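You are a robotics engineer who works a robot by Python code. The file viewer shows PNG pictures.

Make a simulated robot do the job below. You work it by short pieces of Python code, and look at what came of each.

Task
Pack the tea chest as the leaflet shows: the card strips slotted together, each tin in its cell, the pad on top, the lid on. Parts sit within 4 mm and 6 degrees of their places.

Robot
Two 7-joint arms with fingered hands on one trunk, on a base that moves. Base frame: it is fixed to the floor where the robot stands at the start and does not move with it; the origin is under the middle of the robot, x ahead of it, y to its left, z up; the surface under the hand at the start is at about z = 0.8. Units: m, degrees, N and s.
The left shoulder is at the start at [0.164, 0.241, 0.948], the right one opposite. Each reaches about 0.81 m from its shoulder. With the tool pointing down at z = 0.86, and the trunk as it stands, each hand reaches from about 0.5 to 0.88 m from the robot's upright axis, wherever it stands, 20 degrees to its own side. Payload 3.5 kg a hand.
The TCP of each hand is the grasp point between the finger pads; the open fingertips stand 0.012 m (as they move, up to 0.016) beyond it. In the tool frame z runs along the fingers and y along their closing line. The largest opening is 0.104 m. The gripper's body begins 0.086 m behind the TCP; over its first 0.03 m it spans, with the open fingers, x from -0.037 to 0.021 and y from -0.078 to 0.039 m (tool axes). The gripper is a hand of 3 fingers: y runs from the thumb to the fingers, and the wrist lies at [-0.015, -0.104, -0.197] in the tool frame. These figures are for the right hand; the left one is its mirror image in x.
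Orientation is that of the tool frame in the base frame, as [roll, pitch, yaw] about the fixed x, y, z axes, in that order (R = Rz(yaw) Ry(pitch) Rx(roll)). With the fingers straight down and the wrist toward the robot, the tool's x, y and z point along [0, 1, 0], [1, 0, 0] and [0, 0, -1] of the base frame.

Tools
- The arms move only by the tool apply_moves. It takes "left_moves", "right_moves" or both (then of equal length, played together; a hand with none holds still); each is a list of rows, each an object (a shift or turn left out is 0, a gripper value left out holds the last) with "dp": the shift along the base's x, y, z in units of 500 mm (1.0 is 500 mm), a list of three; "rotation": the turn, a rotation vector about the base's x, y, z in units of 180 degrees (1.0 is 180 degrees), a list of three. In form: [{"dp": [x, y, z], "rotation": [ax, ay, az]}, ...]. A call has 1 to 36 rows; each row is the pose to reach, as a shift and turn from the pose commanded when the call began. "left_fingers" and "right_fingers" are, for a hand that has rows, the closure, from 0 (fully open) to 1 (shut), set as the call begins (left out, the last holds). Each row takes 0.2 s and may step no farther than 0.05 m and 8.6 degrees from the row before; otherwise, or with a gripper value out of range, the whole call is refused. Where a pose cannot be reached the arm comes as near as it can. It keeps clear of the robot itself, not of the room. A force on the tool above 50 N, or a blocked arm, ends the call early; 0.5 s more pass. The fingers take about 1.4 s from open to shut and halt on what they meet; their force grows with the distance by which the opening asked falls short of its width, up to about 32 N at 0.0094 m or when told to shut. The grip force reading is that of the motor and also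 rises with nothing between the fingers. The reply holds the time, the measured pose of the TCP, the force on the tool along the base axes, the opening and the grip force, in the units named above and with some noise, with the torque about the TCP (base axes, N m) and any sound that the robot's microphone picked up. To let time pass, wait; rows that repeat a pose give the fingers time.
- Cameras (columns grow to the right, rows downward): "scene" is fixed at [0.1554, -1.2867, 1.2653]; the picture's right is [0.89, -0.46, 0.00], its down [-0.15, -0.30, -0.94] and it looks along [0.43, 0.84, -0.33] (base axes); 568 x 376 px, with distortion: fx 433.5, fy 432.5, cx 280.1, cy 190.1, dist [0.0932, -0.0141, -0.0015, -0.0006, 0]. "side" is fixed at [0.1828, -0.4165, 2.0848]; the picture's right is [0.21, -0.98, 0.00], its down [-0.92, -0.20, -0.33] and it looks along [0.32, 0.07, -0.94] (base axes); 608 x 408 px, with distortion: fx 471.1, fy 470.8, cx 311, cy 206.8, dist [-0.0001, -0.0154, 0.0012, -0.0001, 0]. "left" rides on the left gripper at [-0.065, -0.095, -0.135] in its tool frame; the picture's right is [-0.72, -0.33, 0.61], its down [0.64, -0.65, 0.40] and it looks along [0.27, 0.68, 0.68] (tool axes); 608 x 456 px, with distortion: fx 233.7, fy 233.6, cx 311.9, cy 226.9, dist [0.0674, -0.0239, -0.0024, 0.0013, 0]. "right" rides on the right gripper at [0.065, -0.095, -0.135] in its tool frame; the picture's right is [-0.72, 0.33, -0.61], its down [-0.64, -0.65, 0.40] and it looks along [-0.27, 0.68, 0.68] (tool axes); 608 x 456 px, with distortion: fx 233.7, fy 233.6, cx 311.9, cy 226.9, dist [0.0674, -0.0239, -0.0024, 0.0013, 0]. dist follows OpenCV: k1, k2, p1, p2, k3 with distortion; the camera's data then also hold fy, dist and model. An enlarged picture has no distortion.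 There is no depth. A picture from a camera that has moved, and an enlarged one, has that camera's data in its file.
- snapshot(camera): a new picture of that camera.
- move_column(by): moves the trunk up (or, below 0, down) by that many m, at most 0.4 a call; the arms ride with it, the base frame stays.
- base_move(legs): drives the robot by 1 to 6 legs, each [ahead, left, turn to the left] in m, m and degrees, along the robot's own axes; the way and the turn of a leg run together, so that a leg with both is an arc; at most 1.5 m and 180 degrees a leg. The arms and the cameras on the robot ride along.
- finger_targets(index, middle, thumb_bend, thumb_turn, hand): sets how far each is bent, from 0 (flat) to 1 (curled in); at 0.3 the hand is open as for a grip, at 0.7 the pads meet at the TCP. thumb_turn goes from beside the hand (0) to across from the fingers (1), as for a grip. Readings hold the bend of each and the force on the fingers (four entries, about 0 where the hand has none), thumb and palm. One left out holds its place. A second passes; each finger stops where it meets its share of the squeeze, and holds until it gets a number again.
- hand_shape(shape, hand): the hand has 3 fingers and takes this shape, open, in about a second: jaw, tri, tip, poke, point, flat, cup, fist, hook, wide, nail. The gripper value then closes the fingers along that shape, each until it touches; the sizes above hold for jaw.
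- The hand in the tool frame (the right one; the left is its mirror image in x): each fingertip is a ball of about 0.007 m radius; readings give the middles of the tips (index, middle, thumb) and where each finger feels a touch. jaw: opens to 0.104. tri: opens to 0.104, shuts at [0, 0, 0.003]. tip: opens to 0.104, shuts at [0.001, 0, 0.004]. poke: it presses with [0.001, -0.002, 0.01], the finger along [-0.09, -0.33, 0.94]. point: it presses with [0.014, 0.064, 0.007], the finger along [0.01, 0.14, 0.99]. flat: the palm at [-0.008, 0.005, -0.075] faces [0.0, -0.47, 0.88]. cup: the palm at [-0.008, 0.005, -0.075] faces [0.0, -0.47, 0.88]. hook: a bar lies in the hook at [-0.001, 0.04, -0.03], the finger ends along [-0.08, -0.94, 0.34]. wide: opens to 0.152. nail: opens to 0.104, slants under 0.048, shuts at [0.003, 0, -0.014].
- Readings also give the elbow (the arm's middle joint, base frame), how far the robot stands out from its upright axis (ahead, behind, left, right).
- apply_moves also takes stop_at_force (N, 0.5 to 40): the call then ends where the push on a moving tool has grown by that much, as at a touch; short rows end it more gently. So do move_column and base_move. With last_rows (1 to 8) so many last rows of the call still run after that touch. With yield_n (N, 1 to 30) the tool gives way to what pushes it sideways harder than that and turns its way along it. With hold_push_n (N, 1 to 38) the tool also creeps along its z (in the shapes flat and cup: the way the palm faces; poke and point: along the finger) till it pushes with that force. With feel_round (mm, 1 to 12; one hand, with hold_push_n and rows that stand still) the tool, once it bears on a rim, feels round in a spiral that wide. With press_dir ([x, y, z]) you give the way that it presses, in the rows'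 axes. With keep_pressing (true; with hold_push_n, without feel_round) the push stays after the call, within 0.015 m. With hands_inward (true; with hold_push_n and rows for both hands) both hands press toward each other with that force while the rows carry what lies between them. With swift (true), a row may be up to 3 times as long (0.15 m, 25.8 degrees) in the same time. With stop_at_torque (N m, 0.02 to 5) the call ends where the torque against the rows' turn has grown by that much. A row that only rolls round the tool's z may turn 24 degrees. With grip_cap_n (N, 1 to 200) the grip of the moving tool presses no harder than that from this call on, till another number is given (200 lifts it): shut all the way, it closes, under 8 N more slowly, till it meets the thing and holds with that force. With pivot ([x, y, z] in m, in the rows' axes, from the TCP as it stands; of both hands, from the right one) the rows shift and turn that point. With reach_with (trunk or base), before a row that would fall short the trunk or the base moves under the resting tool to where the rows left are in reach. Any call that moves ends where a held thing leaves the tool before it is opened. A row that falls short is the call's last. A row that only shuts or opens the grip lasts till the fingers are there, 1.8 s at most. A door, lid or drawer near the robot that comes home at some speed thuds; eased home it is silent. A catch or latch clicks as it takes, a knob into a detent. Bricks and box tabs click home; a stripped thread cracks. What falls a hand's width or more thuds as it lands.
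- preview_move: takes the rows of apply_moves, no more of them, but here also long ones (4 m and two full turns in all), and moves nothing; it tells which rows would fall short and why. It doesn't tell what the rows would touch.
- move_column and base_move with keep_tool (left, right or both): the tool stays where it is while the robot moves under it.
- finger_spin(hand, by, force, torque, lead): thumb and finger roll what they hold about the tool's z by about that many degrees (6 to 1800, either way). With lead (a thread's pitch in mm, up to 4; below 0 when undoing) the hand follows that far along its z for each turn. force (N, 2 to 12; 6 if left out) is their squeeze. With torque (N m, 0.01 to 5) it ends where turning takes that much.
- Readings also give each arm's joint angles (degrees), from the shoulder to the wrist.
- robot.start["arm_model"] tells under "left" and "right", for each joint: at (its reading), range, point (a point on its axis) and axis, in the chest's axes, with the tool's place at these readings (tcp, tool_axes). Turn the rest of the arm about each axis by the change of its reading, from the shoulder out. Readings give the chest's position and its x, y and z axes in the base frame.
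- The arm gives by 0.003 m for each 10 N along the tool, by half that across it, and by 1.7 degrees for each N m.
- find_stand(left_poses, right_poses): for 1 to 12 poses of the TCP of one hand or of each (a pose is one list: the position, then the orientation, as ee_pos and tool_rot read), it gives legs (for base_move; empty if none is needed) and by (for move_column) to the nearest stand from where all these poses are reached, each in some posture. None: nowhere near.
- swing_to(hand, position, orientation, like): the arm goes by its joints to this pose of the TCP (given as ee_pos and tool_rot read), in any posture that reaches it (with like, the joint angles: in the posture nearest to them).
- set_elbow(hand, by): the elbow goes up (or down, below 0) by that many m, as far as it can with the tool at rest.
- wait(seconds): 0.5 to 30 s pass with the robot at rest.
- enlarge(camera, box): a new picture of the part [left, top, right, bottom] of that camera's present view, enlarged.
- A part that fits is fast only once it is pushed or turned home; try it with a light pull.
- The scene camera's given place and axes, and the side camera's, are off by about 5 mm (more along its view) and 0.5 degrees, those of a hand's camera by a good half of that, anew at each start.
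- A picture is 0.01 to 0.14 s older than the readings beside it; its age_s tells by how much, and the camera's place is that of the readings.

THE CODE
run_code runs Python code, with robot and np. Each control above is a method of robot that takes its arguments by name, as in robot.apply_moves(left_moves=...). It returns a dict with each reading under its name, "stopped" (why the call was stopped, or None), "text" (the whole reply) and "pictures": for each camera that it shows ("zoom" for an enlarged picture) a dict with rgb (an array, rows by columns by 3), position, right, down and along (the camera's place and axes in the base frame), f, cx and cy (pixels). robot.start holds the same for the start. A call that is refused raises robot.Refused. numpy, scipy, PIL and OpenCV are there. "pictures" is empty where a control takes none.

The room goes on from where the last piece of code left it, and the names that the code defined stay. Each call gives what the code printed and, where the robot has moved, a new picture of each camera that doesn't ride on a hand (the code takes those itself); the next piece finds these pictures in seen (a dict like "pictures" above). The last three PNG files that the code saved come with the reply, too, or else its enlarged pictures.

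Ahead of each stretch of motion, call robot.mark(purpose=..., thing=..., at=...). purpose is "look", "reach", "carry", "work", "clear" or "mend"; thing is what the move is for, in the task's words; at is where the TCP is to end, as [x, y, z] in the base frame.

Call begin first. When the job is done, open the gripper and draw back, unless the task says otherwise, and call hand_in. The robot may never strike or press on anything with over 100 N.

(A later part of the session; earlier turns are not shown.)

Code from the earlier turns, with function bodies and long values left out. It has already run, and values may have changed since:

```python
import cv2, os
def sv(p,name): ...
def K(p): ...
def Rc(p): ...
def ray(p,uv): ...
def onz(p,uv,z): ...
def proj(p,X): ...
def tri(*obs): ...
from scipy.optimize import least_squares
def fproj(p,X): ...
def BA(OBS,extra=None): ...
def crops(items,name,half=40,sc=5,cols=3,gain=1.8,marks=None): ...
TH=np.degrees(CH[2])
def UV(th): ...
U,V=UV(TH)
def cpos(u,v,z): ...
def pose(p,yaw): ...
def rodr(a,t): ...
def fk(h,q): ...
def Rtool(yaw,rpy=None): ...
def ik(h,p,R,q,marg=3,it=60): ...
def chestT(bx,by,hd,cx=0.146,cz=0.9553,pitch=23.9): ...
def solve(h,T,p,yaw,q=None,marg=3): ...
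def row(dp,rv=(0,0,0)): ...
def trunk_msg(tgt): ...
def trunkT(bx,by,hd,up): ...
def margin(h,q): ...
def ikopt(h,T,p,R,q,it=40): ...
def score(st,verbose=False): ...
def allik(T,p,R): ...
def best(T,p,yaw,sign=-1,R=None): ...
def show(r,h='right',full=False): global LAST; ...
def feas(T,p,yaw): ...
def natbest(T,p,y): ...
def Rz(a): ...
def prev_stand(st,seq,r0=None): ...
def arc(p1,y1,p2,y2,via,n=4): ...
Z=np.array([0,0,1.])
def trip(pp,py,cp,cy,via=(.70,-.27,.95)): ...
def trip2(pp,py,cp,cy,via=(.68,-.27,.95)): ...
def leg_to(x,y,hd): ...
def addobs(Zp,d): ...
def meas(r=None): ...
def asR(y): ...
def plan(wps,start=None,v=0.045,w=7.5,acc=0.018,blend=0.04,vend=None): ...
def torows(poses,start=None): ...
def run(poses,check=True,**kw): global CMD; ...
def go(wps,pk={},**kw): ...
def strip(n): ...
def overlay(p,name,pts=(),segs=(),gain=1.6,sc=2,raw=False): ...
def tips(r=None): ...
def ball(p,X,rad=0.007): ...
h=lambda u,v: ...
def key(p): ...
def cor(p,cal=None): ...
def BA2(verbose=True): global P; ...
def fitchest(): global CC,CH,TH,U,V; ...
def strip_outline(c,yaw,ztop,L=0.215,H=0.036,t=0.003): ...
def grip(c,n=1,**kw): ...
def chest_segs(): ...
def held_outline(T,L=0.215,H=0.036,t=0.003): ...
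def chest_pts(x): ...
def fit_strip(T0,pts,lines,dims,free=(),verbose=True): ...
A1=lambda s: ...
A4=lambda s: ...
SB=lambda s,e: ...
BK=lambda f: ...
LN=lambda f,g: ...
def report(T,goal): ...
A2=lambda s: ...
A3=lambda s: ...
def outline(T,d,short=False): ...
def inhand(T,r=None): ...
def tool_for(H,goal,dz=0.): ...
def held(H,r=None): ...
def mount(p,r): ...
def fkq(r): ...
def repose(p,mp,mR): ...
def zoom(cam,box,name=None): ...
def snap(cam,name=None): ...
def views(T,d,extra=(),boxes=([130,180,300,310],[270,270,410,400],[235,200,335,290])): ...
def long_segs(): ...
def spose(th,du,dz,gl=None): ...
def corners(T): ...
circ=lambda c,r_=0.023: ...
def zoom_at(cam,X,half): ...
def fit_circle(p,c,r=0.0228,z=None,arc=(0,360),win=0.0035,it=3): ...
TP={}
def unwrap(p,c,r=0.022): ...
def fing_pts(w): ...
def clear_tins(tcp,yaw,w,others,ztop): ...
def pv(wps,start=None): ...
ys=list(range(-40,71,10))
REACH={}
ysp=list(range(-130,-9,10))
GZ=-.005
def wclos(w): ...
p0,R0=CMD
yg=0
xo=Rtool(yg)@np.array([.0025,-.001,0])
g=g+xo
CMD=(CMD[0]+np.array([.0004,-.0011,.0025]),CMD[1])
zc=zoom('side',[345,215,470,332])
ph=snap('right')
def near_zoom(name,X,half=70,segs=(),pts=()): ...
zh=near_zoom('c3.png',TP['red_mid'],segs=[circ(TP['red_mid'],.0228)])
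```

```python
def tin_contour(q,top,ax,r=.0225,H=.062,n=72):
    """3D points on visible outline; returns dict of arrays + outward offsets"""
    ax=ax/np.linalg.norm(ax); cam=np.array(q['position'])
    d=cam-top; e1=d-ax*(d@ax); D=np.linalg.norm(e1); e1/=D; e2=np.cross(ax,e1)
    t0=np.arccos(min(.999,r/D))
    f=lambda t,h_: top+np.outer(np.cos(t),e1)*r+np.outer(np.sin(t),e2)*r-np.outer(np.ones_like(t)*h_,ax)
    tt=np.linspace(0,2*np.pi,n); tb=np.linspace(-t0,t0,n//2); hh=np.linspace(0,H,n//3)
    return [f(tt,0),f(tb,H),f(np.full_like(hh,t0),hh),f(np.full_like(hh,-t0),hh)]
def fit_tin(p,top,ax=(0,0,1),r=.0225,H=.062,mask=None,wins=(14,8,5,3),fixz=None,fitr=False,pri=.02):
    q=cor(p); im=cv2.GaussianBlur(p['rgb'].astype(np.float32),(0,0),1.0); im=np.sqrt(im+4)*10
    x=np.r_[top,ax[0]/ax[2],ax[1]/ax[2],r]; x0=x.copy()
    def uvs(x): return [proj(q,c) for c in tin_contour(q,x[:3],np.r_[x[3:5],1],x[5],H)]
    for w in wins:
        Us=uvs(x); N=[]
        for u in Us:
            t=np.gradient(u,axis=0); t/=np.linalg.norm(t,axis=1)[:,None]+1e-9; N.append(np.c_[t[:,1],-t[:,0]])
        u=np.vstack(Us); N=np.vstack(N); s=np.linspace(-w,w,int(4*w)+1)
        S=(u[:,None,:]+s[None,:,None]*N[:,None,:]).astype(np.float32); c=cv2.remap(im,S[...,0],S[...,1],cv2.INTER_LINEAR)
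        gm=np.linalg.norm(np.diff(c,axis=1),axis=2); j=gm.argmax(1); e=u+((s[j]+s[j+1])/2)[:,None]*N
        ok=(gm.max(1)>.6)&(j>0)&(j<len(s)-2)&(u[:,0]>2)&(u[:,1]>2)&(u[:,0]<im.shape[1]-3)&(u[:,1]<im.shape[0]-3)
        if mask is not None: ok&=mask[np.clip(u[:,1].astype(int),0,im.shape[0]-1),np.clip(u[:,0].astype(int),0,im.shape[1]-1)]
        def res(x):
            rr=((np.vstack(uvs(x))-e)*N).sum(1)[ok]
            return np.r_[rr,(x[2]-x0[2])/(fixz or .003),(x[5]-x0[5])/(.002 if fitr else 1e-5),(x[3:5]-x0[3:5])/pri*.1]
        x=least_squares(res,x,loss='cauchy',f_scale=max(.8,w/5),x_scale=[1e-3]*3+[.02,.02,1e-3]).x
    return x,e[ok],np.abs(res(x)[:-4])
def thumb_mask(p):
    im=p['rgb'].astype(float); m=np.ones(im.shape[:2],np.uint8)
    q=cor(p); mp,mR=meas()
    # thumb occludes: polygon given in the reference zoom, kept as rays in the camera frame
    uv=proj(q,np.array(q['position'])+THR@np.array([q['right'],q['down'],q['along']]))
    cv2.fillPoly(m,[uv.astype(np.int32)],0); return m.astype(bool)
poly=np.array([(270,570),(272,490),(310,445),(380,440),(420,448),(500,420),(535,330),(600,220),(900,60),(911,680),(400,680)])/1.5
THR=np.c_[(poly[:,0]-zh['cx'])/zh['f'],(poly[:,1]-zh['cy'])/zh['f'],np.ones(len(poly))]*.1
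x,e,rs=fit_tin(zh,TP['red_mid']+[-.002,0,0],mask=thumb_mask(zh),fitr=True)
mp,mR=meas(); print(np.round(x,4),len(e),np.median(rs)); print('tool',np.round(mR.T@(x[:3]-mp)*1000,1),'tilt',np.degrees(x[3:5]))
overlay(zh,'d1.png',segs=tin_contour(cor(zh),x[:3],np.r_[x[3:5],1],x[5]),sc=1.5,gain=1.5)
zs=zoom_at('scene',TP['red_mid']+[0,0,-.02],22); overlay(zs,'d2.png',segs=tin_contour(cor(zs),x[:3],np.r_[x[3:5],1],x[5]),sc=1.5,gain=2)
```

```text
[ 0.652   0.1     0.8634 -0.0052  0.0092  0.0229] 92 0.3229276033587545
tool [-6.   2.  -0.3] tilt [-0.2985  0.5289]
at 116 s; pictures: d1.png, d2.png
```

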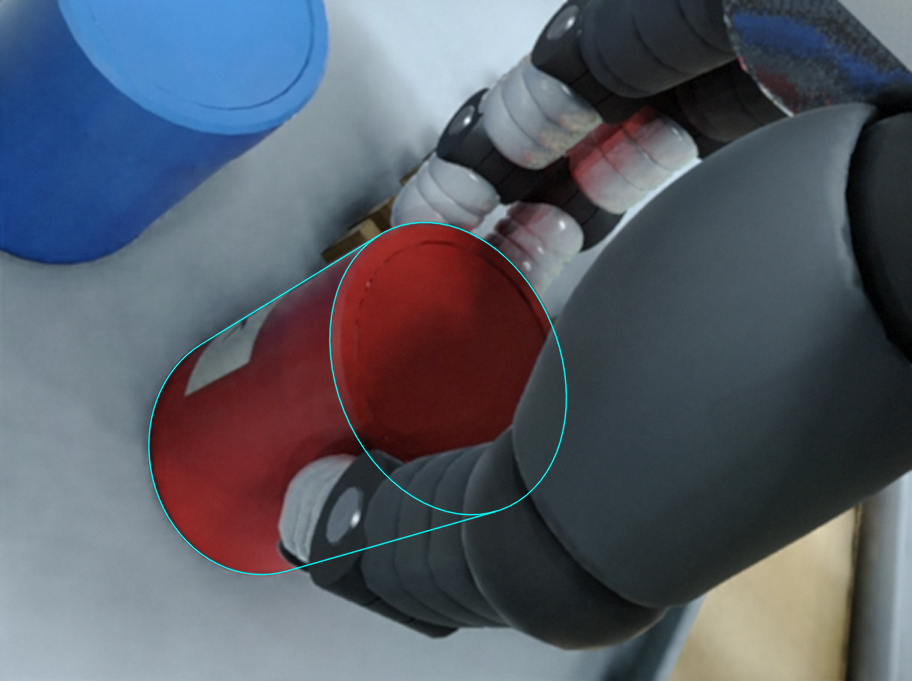

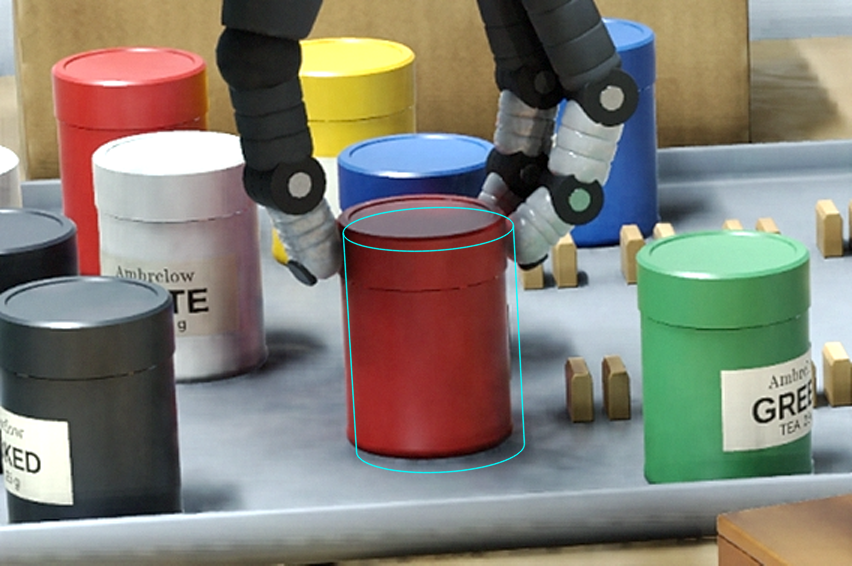

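```python
TD=dict(r1=.0228,r2=.0221,h1=.015,H=.062)
def tin_contour(q,top,ax,d=None,n=72):
    d=d or TD; ax=ax/np.linalg.norm(ax); cam=np.array(q['position'])
    v=cam-top; e1=v-ax*(v@ax); D=np.linalg.norm(e1); e1/=D; e2=np.cross(ax,e1)
    t0=np.arccos(min(.999,d['r2']/D))
    f=lambda t,h_,r: top+np.outer(np.cos(t),e1)*r+np.outer(np.sin(t),e2)*r-np.outer(np.ones_like(t)*h_,ax)
    tt=np.linspace(0,2*np.pi,n); tb=np.linspace(-t0,t0,n//2); hh=np.linspace(d['h1']+.004,d['H'],n//4); hl=np.linspace(.001,d['h1'],6)
    o=np.ones_like
    return [f(tt,.0003,d['r1']),f(tb,d['H']-.0003,d['r2']),f(o(hh)*t0,hh,d['r2']),f(-o(hh)*t0,hh,d['r2']),f(o(hl)*t0,hl,d['r1']),f(-o(hl)*t0,hl,d['r1'])]
def edge_match(im,Us,w,mask=None):
    N=[]
    for u in Us:
        t=np.gradient(u,axis=0); t/=np.linalg.norm(t,axis=1)[:,None]+1e-9; N.append(np.c_[t[:,1],-t[:,0]])
    u=np.vstack(Us); N=np.vstack(N); s=np.linspace(-w,w,int(4*w)+1)
    S=(u[:,None,:]+s[None,:,None]*N[:,None,:]).astype(np.float32); c=cv2.remap(im,S[...,0],S[...,1],cv2.INTER_LINEAR)
    gm=np.linalg.norm(np.diff(c,axis=1),axis=2); j=gm.argmax(1); e=u+((s[j]+s[j+1])/2)[:,None]*N
    ok=(gm.max(1)>.6)&(j>0)&(j<len(s)-2)&(u[:,0]>2)&(u[:,1]>2)&(u[:,0]<im.shape[1]-3)&(u[:,1]<im.shape[0]-3)
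    if mask is not None: ok&=mask[np.clip(u[:,1].astype(int),0,im.shape[0]-1),np.clip(u[:,0].astype(int),0,im.shape[1]-1)]
    return e,N,ok
def prep(p): return np.sqrt(cv2.GaussianBlur(p['rgb'].astype(np.float32),(0,0),1.0)+4)*10
def fit_tin(views,top,ax=(0,0,1),wins=(14,8,5,3),extra=None,dims=False,sz=.003):
    Q=[cor(p) for p,m in views]; IM=[prep(p) for p,m in views]
    x=np.r_[top,ax[0]/ax[2],ax[1]/ax[2],TD['r1'],TD['r2'],TD['H']]; x0=x.copy()
    def uvs(q,x): return [proj(q,c) for c in tin_contour(q,x[:3],np.r_[x[3:5],1],dict(r1=x[5],r2=x[6],H=x[7],h1=TD['h1']))]
    for w in wins:
        M=[edge_match(im,uvs(q,x),w,v[1]) for q,im,v in zip(Q,IM,views)]
        def res(x):
            rr=[((np.vstack(uvs(q,x))-e)*N).sum(1)[ok]*.4 for q,(e,N,ok) in zip(Q,M)]
            return np.concatenate(rr+[[(x[2]-x0[2])/sz*.5],(x[5:]-x0[5:])/(.003 if dims else 1e-6),(x[3:5]-x0[3:5])/.05*.5]+([extra(x)] if extra else []))
        x=least_squares(res,x,loss='soft_l1' if w>6 else 'cauchy',f_scale=max(.35,w/12),x_scale=[1e-3]*3+[.02,.02]+[1e-3]*3).x
    return x,[int(m[2].sum()) for m in M],np.median(np.abs(res(x)))/.4
# tin size from a free tin
a=zoom_at('scene',TP['green_far']+[0,0,-.03],20); b=zoom_at('side',TP['green_far']+[0,0,-.03],24)
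x,n,m=fit_tin([(a,None),(b,None)],TP['green_far'],dims=True); print('green_far',np.round(x,4),n,m)
overlay(a,'d2.png',segs=tin_contour(cor(a),x[:3],np.r_[x[3:5],1],dict(r1=x[5],r2=x[6],H=x[7],h1=.015)),sc=1.5,gain=2)
def held_tin(name=None,x0=None):
    mp,mR=meas(); c0=mp+mR@(np.array([-.004,.001,-.004]) if x0 is None else x0)
    q=snap('right'); u0,v0=proj(cor(q),mp+mR@np.array([-.002,.0,.006]))[0]
    z=zoom('right',[u0-93,v0-70,u0+93,v0+70]); T_=mp+np.array(LAST['right_fingertips'])@mR.T
    def extra(x):
        ax=np.r_[x[3:5],1]; ax/=np.linalg.norm(ax); d=T_-x[:3]; d-=np.outer(d@ax,ax); rr=np.linalg.norm(d,axis=1)
        return np.r_[(rr-rr.mean())/.0007,(rr.mean()-.0286)/.001]
    x,n,m=fit_tin([(z,thumb_mask(z))],c0,-mR[:,2],extra=extra,sz=.002)
    ax=np.r_[x[3:5],1]; ax/=np.linalg.norm(ax)
    top=mR.T@(x[:3]-mp); bot=mR.T@(x[:3]-ax*TD['H']-mp)
    print('   held top',np.round(top*1000,1),'bottom',np.round(bot*1000,1),'tilt',np.round(np.degrees(np.arccos(ax[2])),1),n,round(m,2))
    if name: overlay(z,name,segs=tin_contour(cor(z),x[:3],ax),sc=1,gain=1.5)
    return top,bot
top,bot=held_tin('d1.png')
x,n,m=fit_tin([(zs,None)],TP['red_mid'],sz=.0005); print('scene only',np.round(x,4),n,m)
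```

```text
green_far [0.7093 0.0315 0.8657 0.004  0.0018 0.023  0.0223 0.0561] [139, 46] 0.47069480932604396
   held top [-5.   0.2 -2.9] bottom [-5.1  0.1 59.1] tilt 0.2 [90] 0.44
scene only [0.6465 0.089  0.8707 0.0116 0.0014 0.0228 0.0221 0.062 ] [148] 0.3489123873681915
at 116 s; pictures: d2.png, d1.png
```

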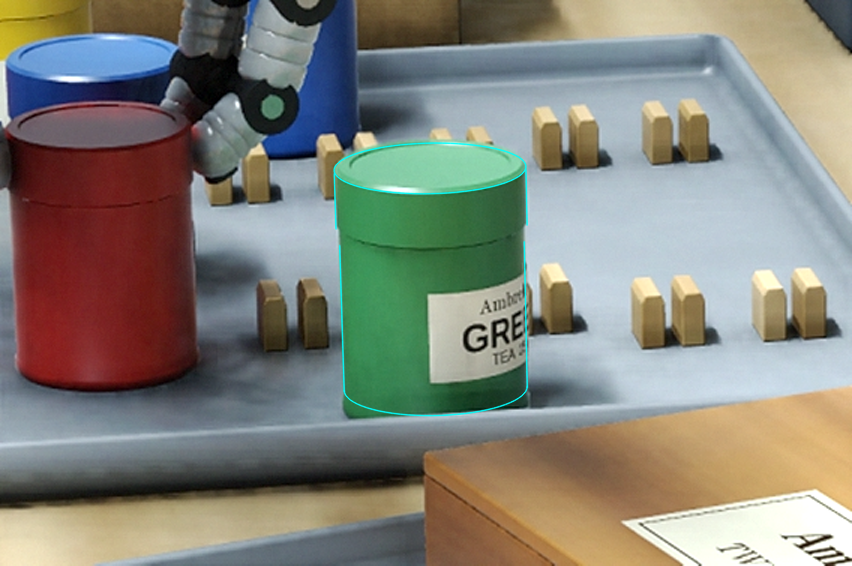

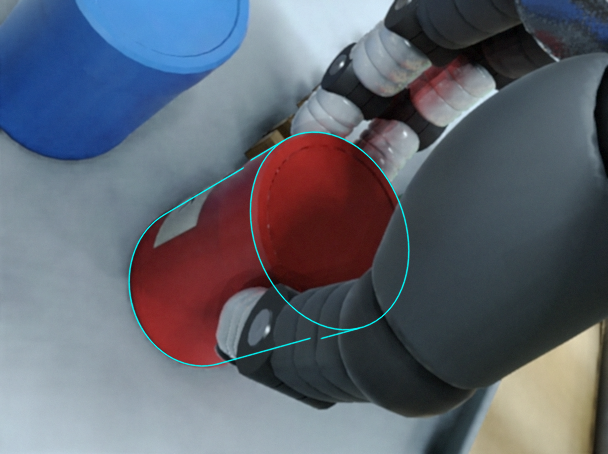

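```python
YP=TH-53
def cell_tcp(u,v,top,bot,yaw=YP):
    R=Rtool(yaw); o=R@np.r_[((top+2*bot)/3)[:2],0]
    return cpos(u,v,0)*[1,1,0]-o+[0,0,.8096+bot[2]]
def carry(name,u,v,top,bot,yaw=YP,hz=.054,lift=.10):
    p0,R0=CMD; y0=np.degrees(np.arctan2(R0[1,1],R0[0,1])); t=cell_tcp(u,v,top,bot,yaw)
    robot.mark(purpose='carry',thing=name,at=[float(x) for x in t])
    mid=(p0+t)/2; via=np.array([max(mid[0]+.04,.63),mid[1]-.02,.975])
    r=go([(p0+lift*Z,R0,.03),(via,(y0+yaw)/2,.25),(t+.10*Z,yaw,.03),(t+hz*Z,yaw)],pk=dict(acc=.011))
    return t
def hover_check(u,v,t,top,bot):
    mp,mR=meas(); T_=mp+mR@top; B_=mp+mR@bot; ax=T_-B_
    a=zoom_at('scene',cpos(u,v,.875),30); z=snap('right'); u0,v0=proj(cor(z),cpos(u,v,.87))[0]; z=zoom('right',[u0-120,v0-90,u0+120,v0+90])
    cell=[np.array([cpos(u+i*.026,v+j*.026,.8503) for i,j in [(1,1),(1,-1),(-1,-1),(-1,1),(1,1)]])]
    overlay(a,'e1.png',segs=tin_contour(cor(a),T_,ax)+cell,sc=1.5,gain=2); overlay(z,'e2.png',segs=tin_contour(cor(z),T_,ax)+cell,sc=1.5,gain=1.6)
    d=B_-cpos(u,v,0); print('   bottom off (u,v) mm',np.round([d@U*1000,d@V*1000],1),'z',round(B_[2],4))
t=carry('red tin',.055,.0825,top,bot)
top,bot=held_tin(x0=top)
hover_check(.055,.0825,t,top,bot)
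```

```text
t 120.5 stop: None | pos [0.5692, -0.5493, 0.9209] rot [179.9, -0.3, 13.2] F [0.3, 0.4, -0.2] w 0.0376 gf 10.9 q [114, 116, -107, 92, 47, -77, 77]
   err mm [-0.7  1.6 -1.8] deg [-0.03 -0.31 -0.32] rows 22 | ["right joints allow a turn about the tool's z of: [90.0, -110.0]"]
   held top [-4.1 -0.2 -6.2] bottom [-3.9 -1.8 55.8] tilt 1.5 [72] 0.71
   bottom off (u,v) mm [-1.2  3.5] z 0.8651
at 121 s; pictures: scene, side, e1.png, e2.png
```

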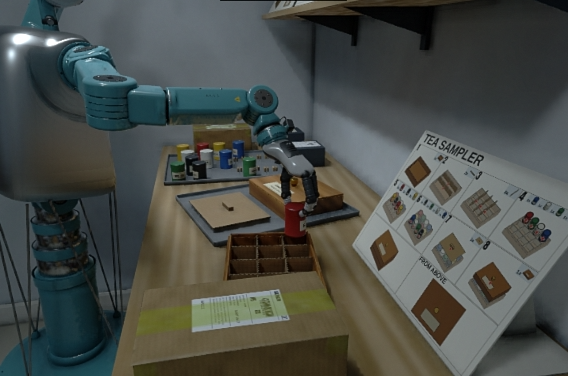

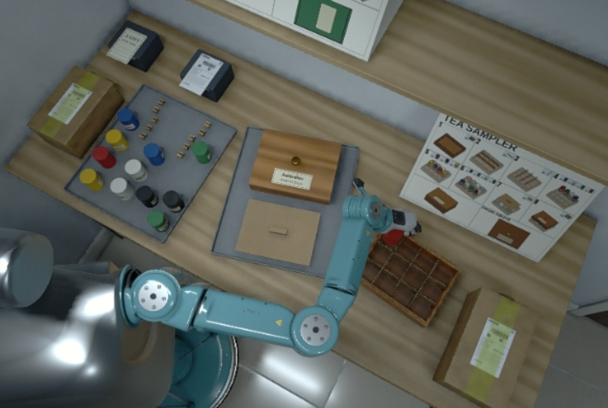

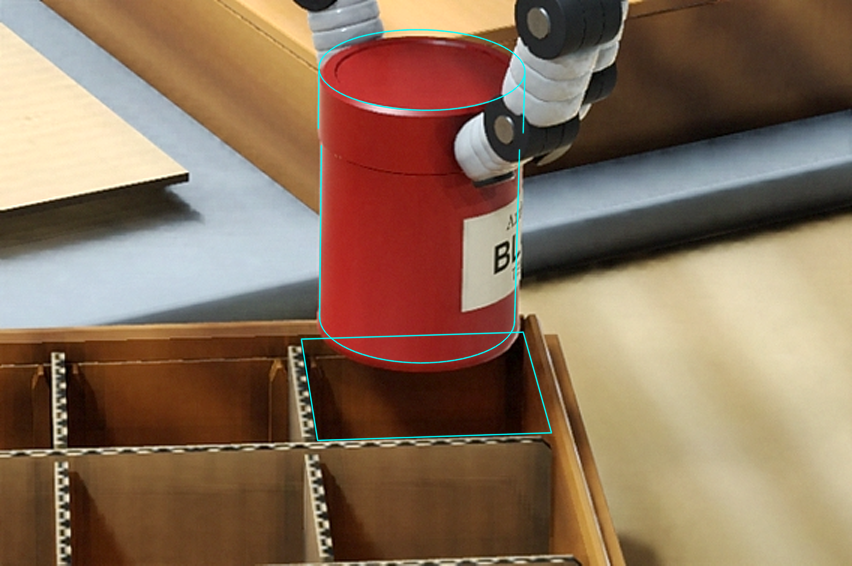

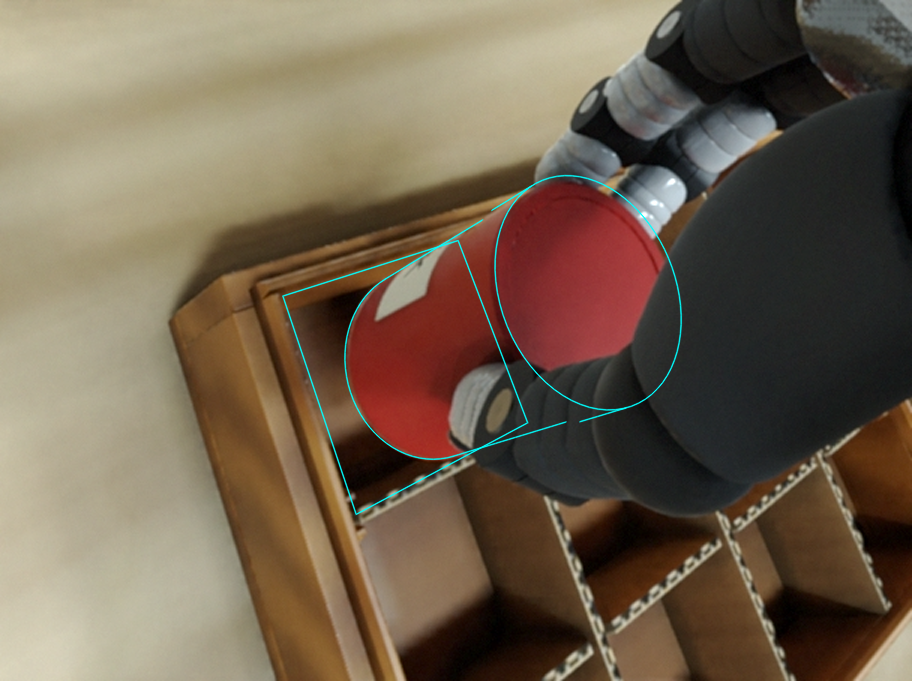

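```python
top=np.array([-.005,.0002,-.0029]); bot=np.array([-.0051,.0001,.0591])
r=go([(t-.0015*Z,YP)],pk=dict(acc=.008),stop_at_force=3)
hover_check(.055,.0825,t,top,bot)
```

```text
t 123.2 stop: None | pos [0.5691, -0.5496, 0.8674] rot [179.8, -0.3, 13.2] F [-0.4, 0.0, 1.8] w 0.039 gf 10.7 q [115, 114, -118, 88, 46, -68, 84]
   err mm [-0.8  1.3  0.2] deg [-0.13 -0.34 -0.32] rows 6 | ["right joints allow a turn about the tool's z of: [80.0, -110.0]"]
   bottom off (u,v) mm [-1.   0.9] z 0.8083
at 123 s; pictures: scene, side, e1.png, e2.png
```

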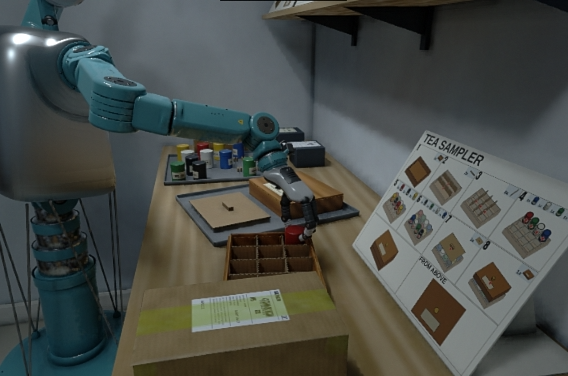

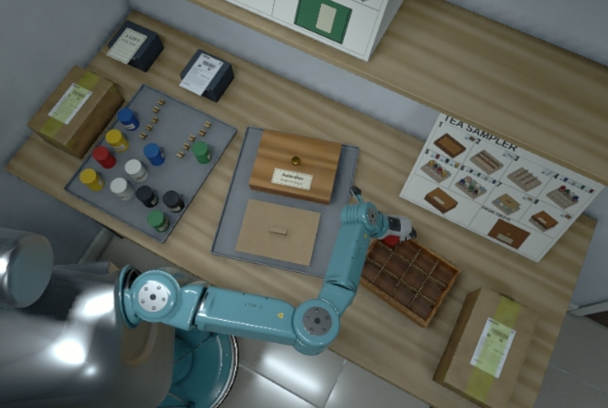

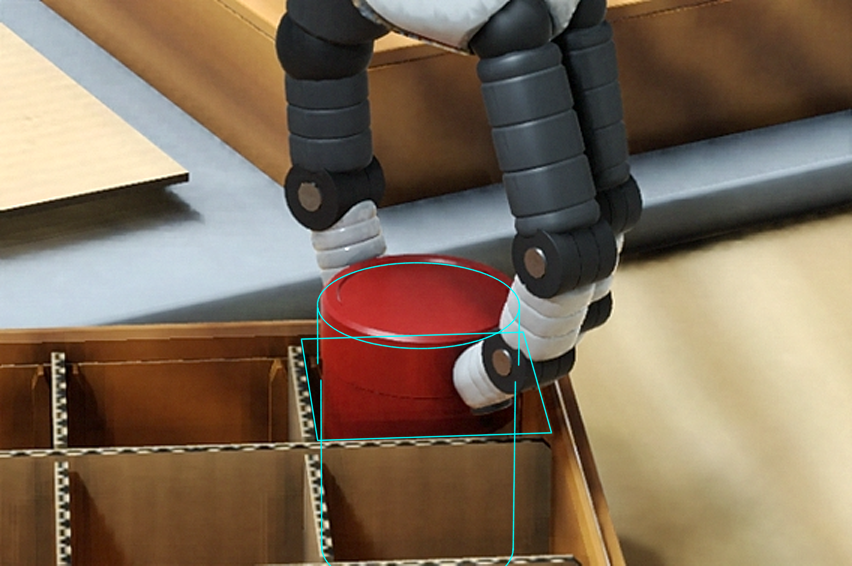

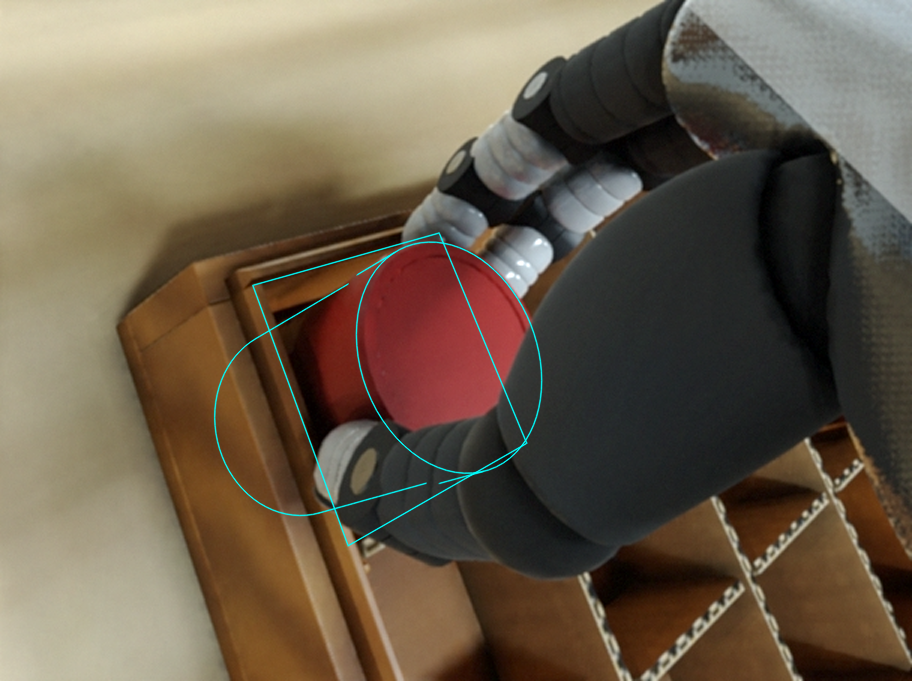

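```python
for k in ['white_far','blue_mid','yellow_far','blue_far']:
    c,rr=fit_circle(ph,TP[k]); print(k,np.round((c-TP[k])*1000,1),round(rr,4))
TOFF=np.array([-.0003,-.0015,0]); WO=.058
PLACED={}
def release(name,u,v):
    p0,R0=CMD
    robot.mark(purpose='clear',thing=name,at=[float(x) for x in p0+.04*Z])
    grip(wclos(WO),n=1); PLACED[u,v]=cpos(u,v,.8716)
def pick(key_,name,yg,img='d1.png'):
    p0,R0=CMD; y0=np.degrees(np.arctan2(R0[1,1],R0[0,1]))
    g=TP[key_]+TOFF+[0,0,GZ]+Rtool(yg)@np.array([.0015,-.0005,0])
    robot.mark(purpose='reach',thing=name,at=[float(x) for x in g])
    mid=(p0+g)/2; via=np.array([max(mid[0]+.04,.63),mid[1]-.02,.945])
    r=go([(p0+.065*Z,R0,.035),(via,(y0+yg)/2,.25),(g+.075*Z,yg,.035),(g,yg)],pk=dict(acc=.011,vend=.004))
    if r['stopped'] or np.linalg.norm(r['right_ft_force'])>2.5: raise RuntimeError('touch on the way down')
    r=grip(.75,n=2,grip_cap_n=15)
    if not .034<r['right_grip_width']<.044: raise RuntimeError('grip width')
    return held_tin(img,x0=np.array([-.002,.0005,-.0035]))
release('red tin',.055,.0825)
top,bot=pick('green_far','green tin',0)
a=zoom('side',[345,215,470,332]); overlay(a,'c2.png',segs=[circ(c,.0228) for c in PLACED.values()],sc=1.5)
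```

```text
white_far [-0.9 -1.4  0. ] 0.0228
blue_mid [-1.5 -0.8  0. ] 0.0226
yellow_far [-1.  -0.9  0. ] 0.0231
blue_far [-1.4 -0.8  0. ] 0.0231
t 124.6 stop: None | pos [0.57, -0.5488, 0.8671] rot [179.9, 0.0, 13.5] F [-0.2, -0.3, -0.3] w 0.0559 gf 0.0 q [115, 114, -119, 88, 46, -68, 84]
   tips [[0.0061, 0.0365, 0.0042], [-0.011, 0.0362, 0.0038], [-0.0004, -0.0365, 0.0028]] ff [0.0, 0.1, 0.1, 0.0, 0.1, 0.0]
t 129.0 stop: None | pos [0.7071, 0.033, 0.8607] rot [179.9, 0.1, 89.7] F [1.3, -0.6, 0.0] w 0.0562 gf 0.1 q [99, 49, -113, 110, 42, -68, 96]
   err mm [-1.2  1.9 -0.8] deg [-0.1 -0.1 -0.3] rows 20 | ["right joints allow a turn about the tool's z of: [120.0, -50.0]"]
t 130.3 stop: None | pos [0.707, 0.0328, 0.8607] rot [179.9, 0.0, 89.6] F [-0.6, 0.0, -0.8] w 0.0388 gf 15.0 q [99, 49, -113, 110, 42, -68, 96]
   tips [[0.0068, 0.0269, 0.004], [-0.0109, 0.0265, 0.0039], [0.0006, -0.0274, 0.0032]] ff [8.6, 5.8, 0.1, 0.0, 14.3, 0.0]
   held top [-2.6  0.5 -4.2] bottom [-2.   0.7 57.8] tilt 0.6 [98] 0.38
at 130 s; pictures: scene, side, d1.png, c2.png
```

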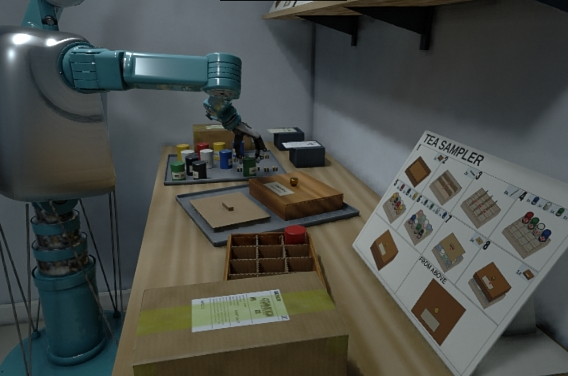

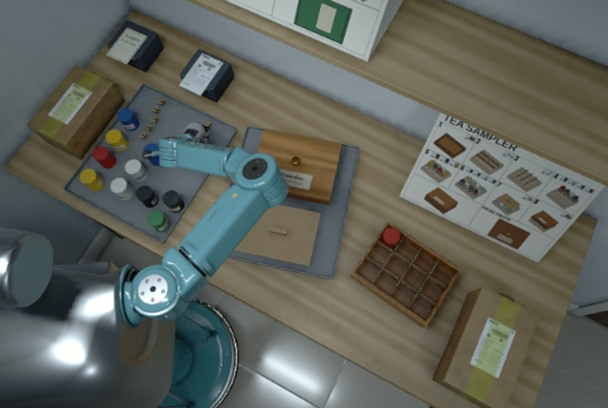

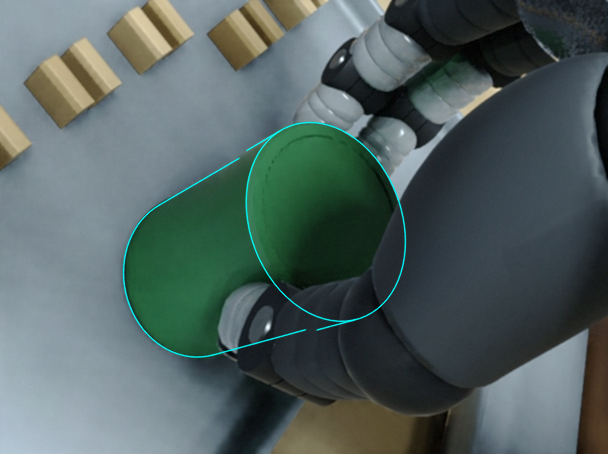

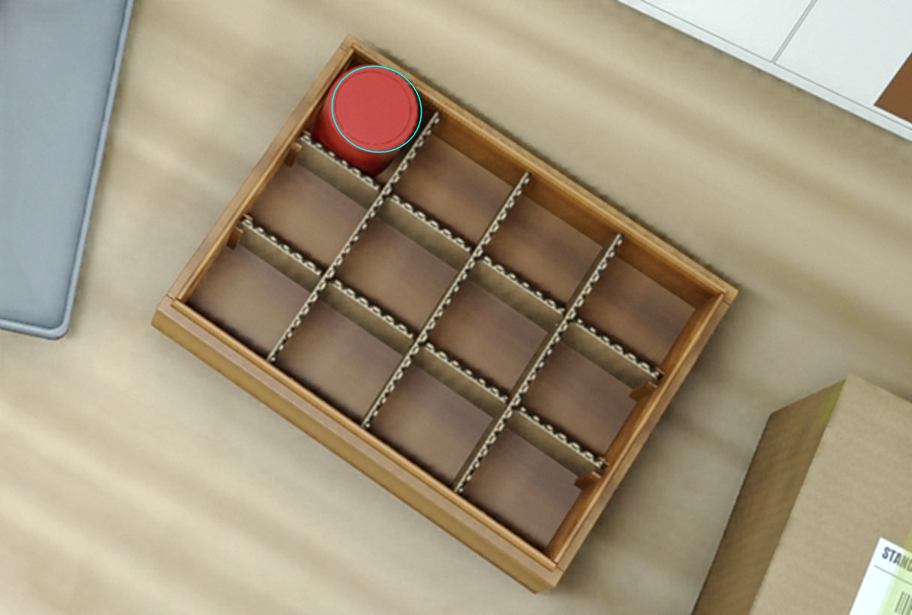

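```python
CMD=(CMD[0]+np.array([-.0008,.0013,0]),CMD[1]); TOFF=np.array([-.001,-.0012,0])
def place_yaw(u,v,top,bot,rng=range(-62,-29,2)):
    o=[(min(.006,clear_tins(cell_tcp(u,v,top,bot,TH+d),TH+d,.059,list(PLACED.values()),.8716))-abs(d+45)*2e-5,d) for d in rng]
    m,d=max(o); print('   place yaw TH%+d clearance %.1f'%(d,m*1000)); return TH+d
def lower(t,yaw):
    r=go([(t-.0012*Z,yaw)],pk=dict(acc=.008),stop_at_force=3)
    if meas(r)[0][2]>t[2]+.004: raise RuntimeError('caught on the way down')
    return r
def scene_u(u,v,top,bot,name='e1.png'):
    mp,mR=meas(); T_=mp+mR@top; B_=mp+mR@bot; ax=T_-B_; ax/=np.linalg.norm(ax)
    a=zoom_at('scene',(T_+B_)/2-.01*Z,30)
    x,n,m=fit_tin([(a,None)],T_,ax,wins=(8,5,3),extra=lambda x:[((x[:3]-T_)@V)/.001],sz=.002)
    ax=np.r_[x[3:5],1]; b=x[:3]-ax*TD['H']; d=b-cpos(u,v,0); d0=B_-cpos(u,v,0)
    print('   bottom off u,v: by hand',np.round([d0@U*1000,d0@V*1000],1),'by scene u',round(d@U*1000,1),'tilt u',round(np.degrees(ax@U),1),'z',round(b[2],4),n,round(m,2))
    cell=[np.array([cpos(u+i*.026,v+j*.026,.8503) for i,j in [(1,1),(1,-1),(-1,-1),(-1,1),(1,1)]])]
    overlay(a,name,segs=tin_contour(cor(a),x[:3],ax)+cell,sc=1,gain=2)
    return d@U,d0@V
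def deliver(name,u,v,top,bot,img='e1.png'):
    yaw=place_yaw(u,v,top,bot); t=carry(name,u,v,top,bot,yaw)
    du,dv=scene_u(u,v,top,bot,img)
    if abs(du)>.0022 or abs(dv)>.0028: print('NOT LOWERED'); return t,yaw,False
    lower(t,yaw); return t,yaw,True
t,yaw,ok=deliver('green tin',.055,.0275,top,bot)
```

```text
place yaw TH-44 clearance 6.0
t 135.0 stop: None | pos [0.5471, -0.6024, 0.9198] rot [179.8, -0.2, 22.4] F [0.6, 0.5, -1.2] w 0.0377 gf 15.2 q [120, 120, -106, 82, 50, -67, 55]
   err mm [ 2.2 -1.2 -1.6] deg [-0.11 -0.26 -0.12] rows 22 | ["right joints allow a turn about the tool's z of: [80.0, -80.0]"]
   bottom off u,v: by hand [ 3.  -0.1] by scene u 3.7 tilt u -1.7 z 0.8649 [120] 0.48
NOT LOWERED
at 135 s; pictures: scene, side, e1.png
```

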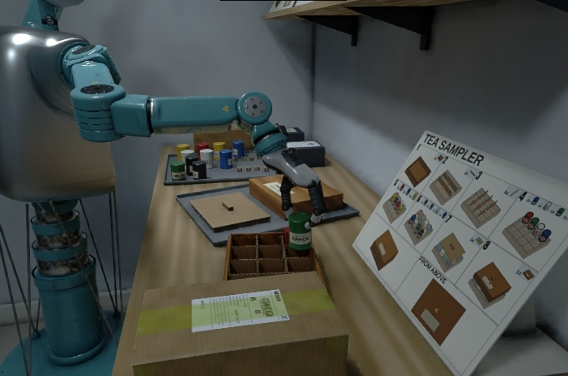

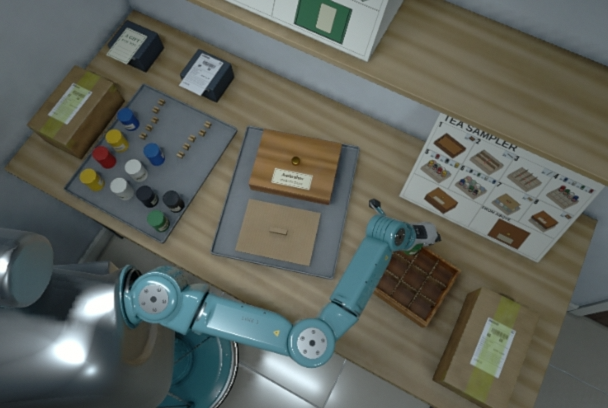

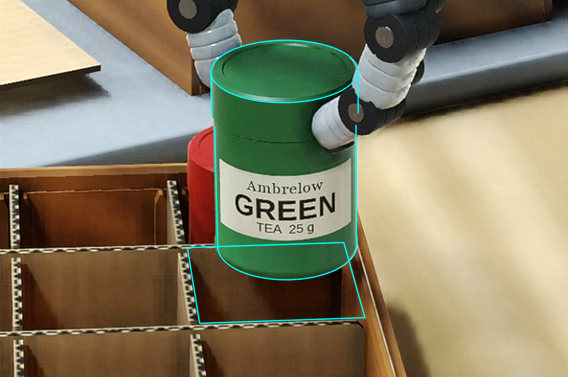

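```python
def lower(t,yaw,du=0,dv=0):
    p0=CMD[0]; c=-du*U-dv*V
    r=go([(p0+c-.006*Z,yaw,.003),(t+c-.0012*Z,yaw)],pk=dict(acc=.007),stop_at_force=3)
    if meas(r)[0][2]>t[2]+.004: raise RuntimeError('caught on the way down')
    return r
r=lower(t,yaw,.003,0)
hover_check(.055,.0275,t,top,bot)
```

```text
t 137.8 stop: None | pos [0.5432, -0.6001, 0.8673] rot [179.7, -0.3, 22.5] F [0.7, 1.6, 2.7] w 0.0369 gf 14.9 q [123, 121, -117, 80, 47, -60, 60]
   err mm [ 1.1 -0.1  1.1] deg [-0.16 -0.39 -0.02] rows 6 | ["right joints allow a turn about the tool's z of: [80.0, -80.0]"]
   bottom off (u,v) mm [-1.4  0.4] z 0.8095
at 138 s; pictures: scene, side, e1.png, e2.png
```

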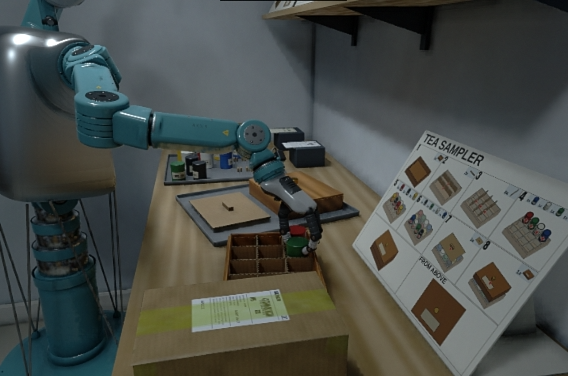

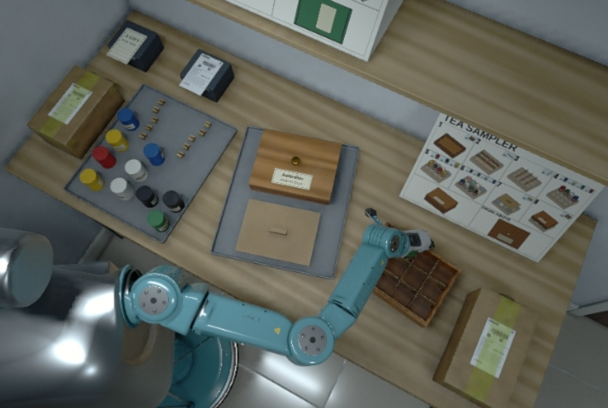

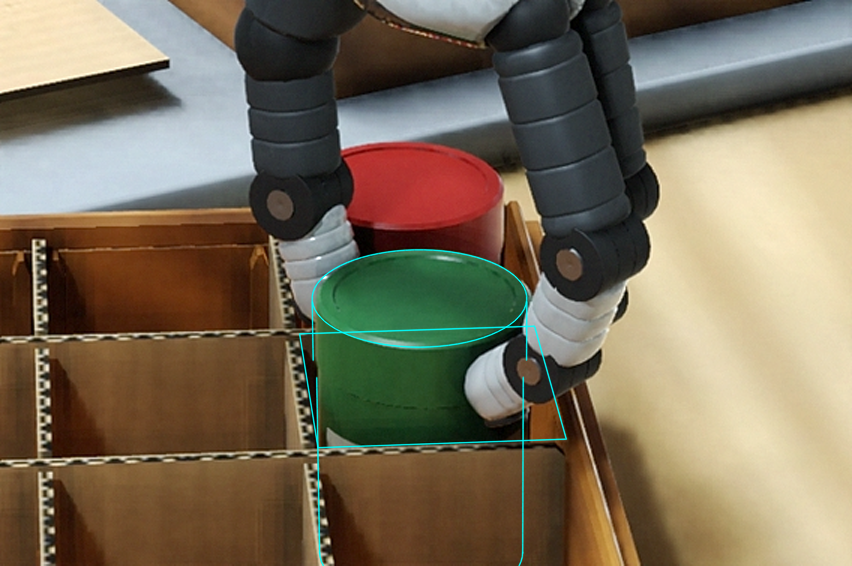

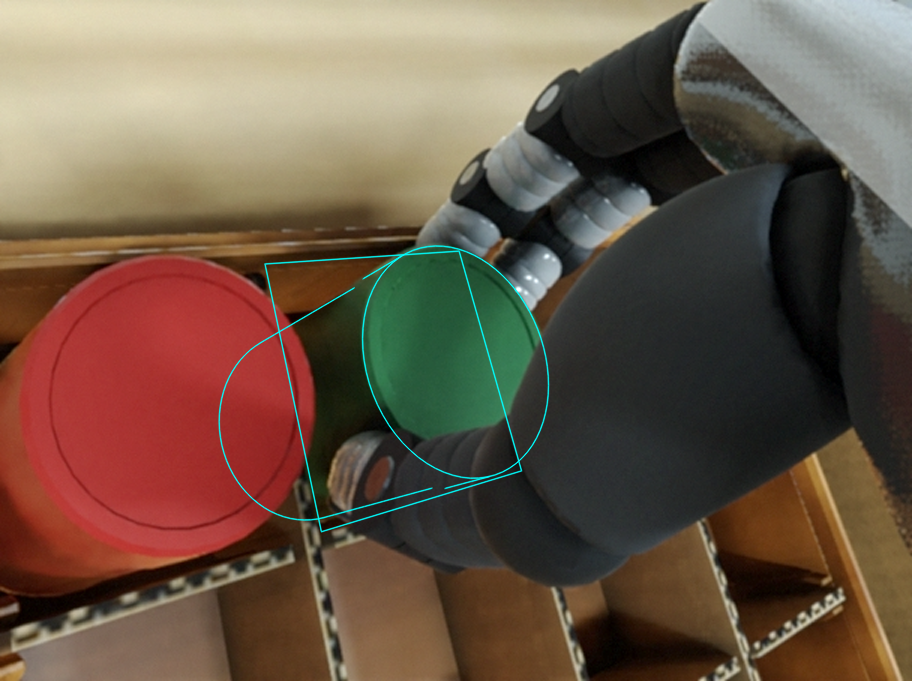

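```python
CMD=(CMD[0]+np.array([.0005,-.0004,0]),CMD[1])
def placed_check(name='c2.png'):
    a=zoom('side',[345,215,470,332]); o=[]
    for (u,v),c in PLACED.items():
        cc,rr=fit_circle(a,c,arc=(TH-100,TH+100)); d=cc-c; o.append('(%.1f,%.1f)'%(d@U*1000,d@V*1000))
    print('   placed off u,v mm',*o); overlay(a,name,segs=[circ(c,.0228) for c in PLACED.values()],sc=1.5)
release('green tin',.055,.0275)
top,bot=pick('white_far','white tin',32)
placed_check()
```

```text
t 139.1 stop: None | pos [0.5433, -0.6017, 0.8649] rot [179.7, -0.2, 22.4] F [0.1, -0.3, 0.2] w 0.0583 gf 0.1 q [123, 121, -117, 80, 47, -60, 60]
   tips [[0.0064, 0.0375, 0.0038], [-0.0107, 0.0359, 0.0037], [-0.0006, -0.0372, 0.0028]] ff [0.0, 0.0, 0.0, 0.0, 0.1, 0.1]
t 144.6 stop: None | pos [0.6107, 0.1995, 0.8608] rot [179.8, -0.2, 121.6] F [0.0, -0.4, 0.0] w 0.0583 gf 0.0 q [100, 27, -115, 112, 41, -61, 91]
   err mm [-0.8 -0.7 -0.7] deg [ 0.28 -0.06 -0.4 ] rows 25 | ["right joints allow a turn about the tool's z of: [120.0, -40.0]"]
t 146.1 stop: None | pos [0.6108, 0.1996, 0.8607] rot [179.8, -0.2, 121.6] F [0.2, 0.9, -0.4] w 0.0377 gf 10.3 q [100, 27, -115, 112, 41, -61, 91]
   tips [[0.0069, 0.0233, 0.0037], [-0.0112, 0.0244, 0.0031], [0.0004, -0.0283, 0.0029]] ff [6.1, 4.8, 0.0, 0.0, 11.2, 0.0]
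   held top [-2.4 -1.6 -4. ] bottom [-2. -1. 58.] tilt 0.9 [74] 0.34
   placed off u,v mm (-0.8,2.0) (-2.1,-0.2)
at 146 s; pictures: scene, side, d1.png, c2.png
```

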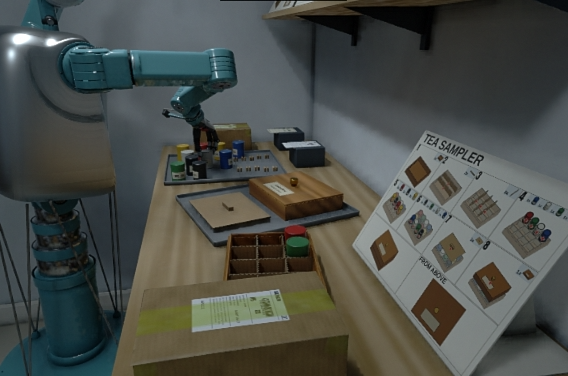

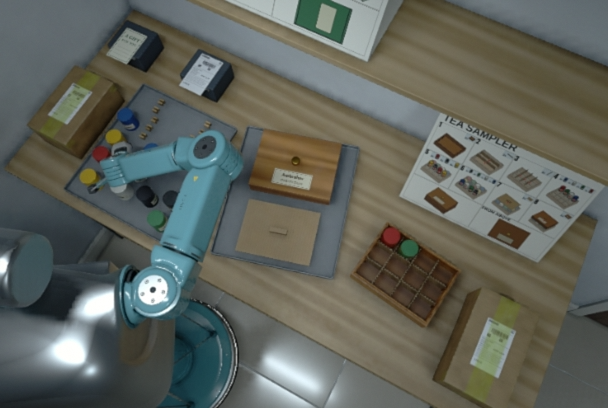

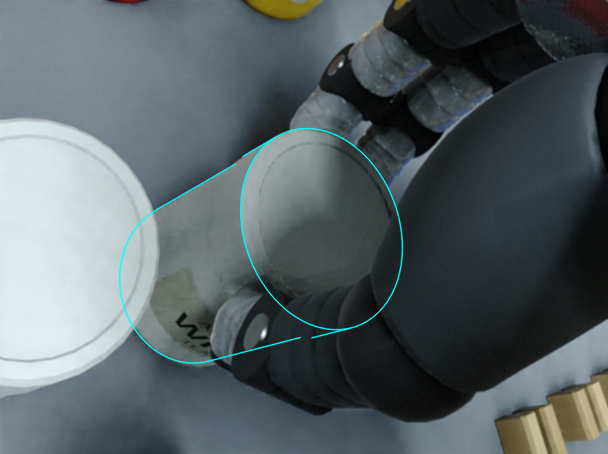

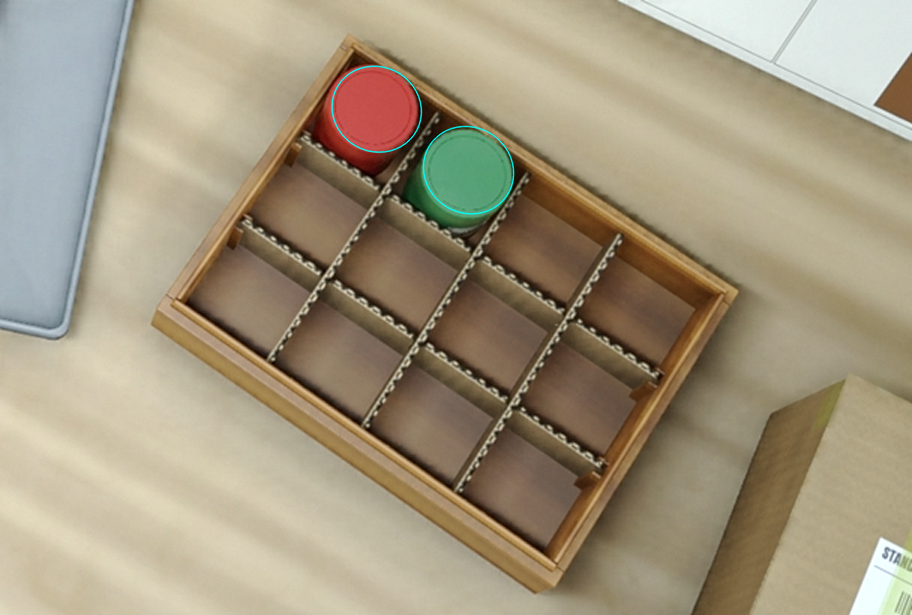

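```python
def scene_u(u,v,top,bot,name='e1.png'):
    mp,mR=meas(); T_=mp+mR@top; B_=mp+mR@bot; ax=T_-B_; ax/=np.linalg.norm(ax)
    a=zoom_at('scene',(T_+B_)/2-.01*Z,30)
    x,n,m=fit_tin([(a,None)],T_,ax,wins=(8,5,3),extra=lambda x:[((x[:3]-T_)@V)/.001],sz=.002)
    ax=np.r_[x[3:5],1]; b=x[:3]-ax*TD['H']; d=b-cpos(u,v,0); d0=B_-cpos(u,v,0); dt=x[:3]-cpos(u,v,0)
    print('   bottom off u,v: by hand',np.round([d0@U*1000,d0@V*1000],1),'by scene u',round(d@U*1000,1),'top u',round(dt@U*1000,1),'z',round(b[2],4),n,round(m,2))
    cell=[np.array([cpos(u+i*.026,v+j*.026,.8503) for i,j in [(1,1),(1,-1),(-1,-1),(-1,1),(1,1)]])]
    overlay(a,name,segs=tin_contour(cor(a),x[:3],ax)+cell,sc=1,gain=2)
    return (d@U+dt@U+d0@U)/3,d0@V
def deliver(name,u,v,top,bot,img='e1.png'):
    yaw=place_yaw(u,v,top,bot); t=carry(name,u,v,top,bot,yaw)
    du,dv=scene_u(u,v,top,bot,img)
    if abs(du)>.004 or abs(dv)>.004: print('NOT LOWERED'); return t,yaw,False
    lower(t,yaw,.7*du,.6*dv); mp,mR=meas(); d=mp+mR@((top+bot)/2)-cpos(u,v,0); print('   final off',np.round([d@U*1000,d@V*1000],1))
    return t,yaw,True
t,yaw,ok=deliver('white tin',.055,-.0275,top,bot)
```

```text
place yaw TH-44 clearance 6.0
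t 151.8 stop: None | pos [0.5232, -0.6533, 0.9196] rot [-180.0, -0.1, 22.2] F [0.3, -0.8, -0.5] w 0.0372 gf 10.2 q [126, 119, -106, 69, 51, -64, 42]
   err mm [-0.4  0.  -2. ] deg [ 0.04 -0.09 -0.32] rows 26 | ["right joints allow a turn about the tool's z of: [60.0, -60.0]"]
   bottom off u,v: by hand [-0.1 -0.1] by scene u -0.3 top u -0.8 z 0.8669 [148] 0.42
t 154.6 stop: None | pos [0.5241, -0.6532, 0.8674] rot [179.9, -0.1, 22.3] F [0.8, 0.5, 0.2] w 0.0378 gf 10.3 q [130, 120, -117, 66, 51, -56, 45]
   err mm [0.2 0.2 1. ] deg [-0.05 -0.13 -0.22] rows 6 | ["right joints allow a turn about the tool's z of: [50.0, -50.0]"]
   final off [0.3 0.3]
at 155 s; pictures: scene, side, e1.png
```

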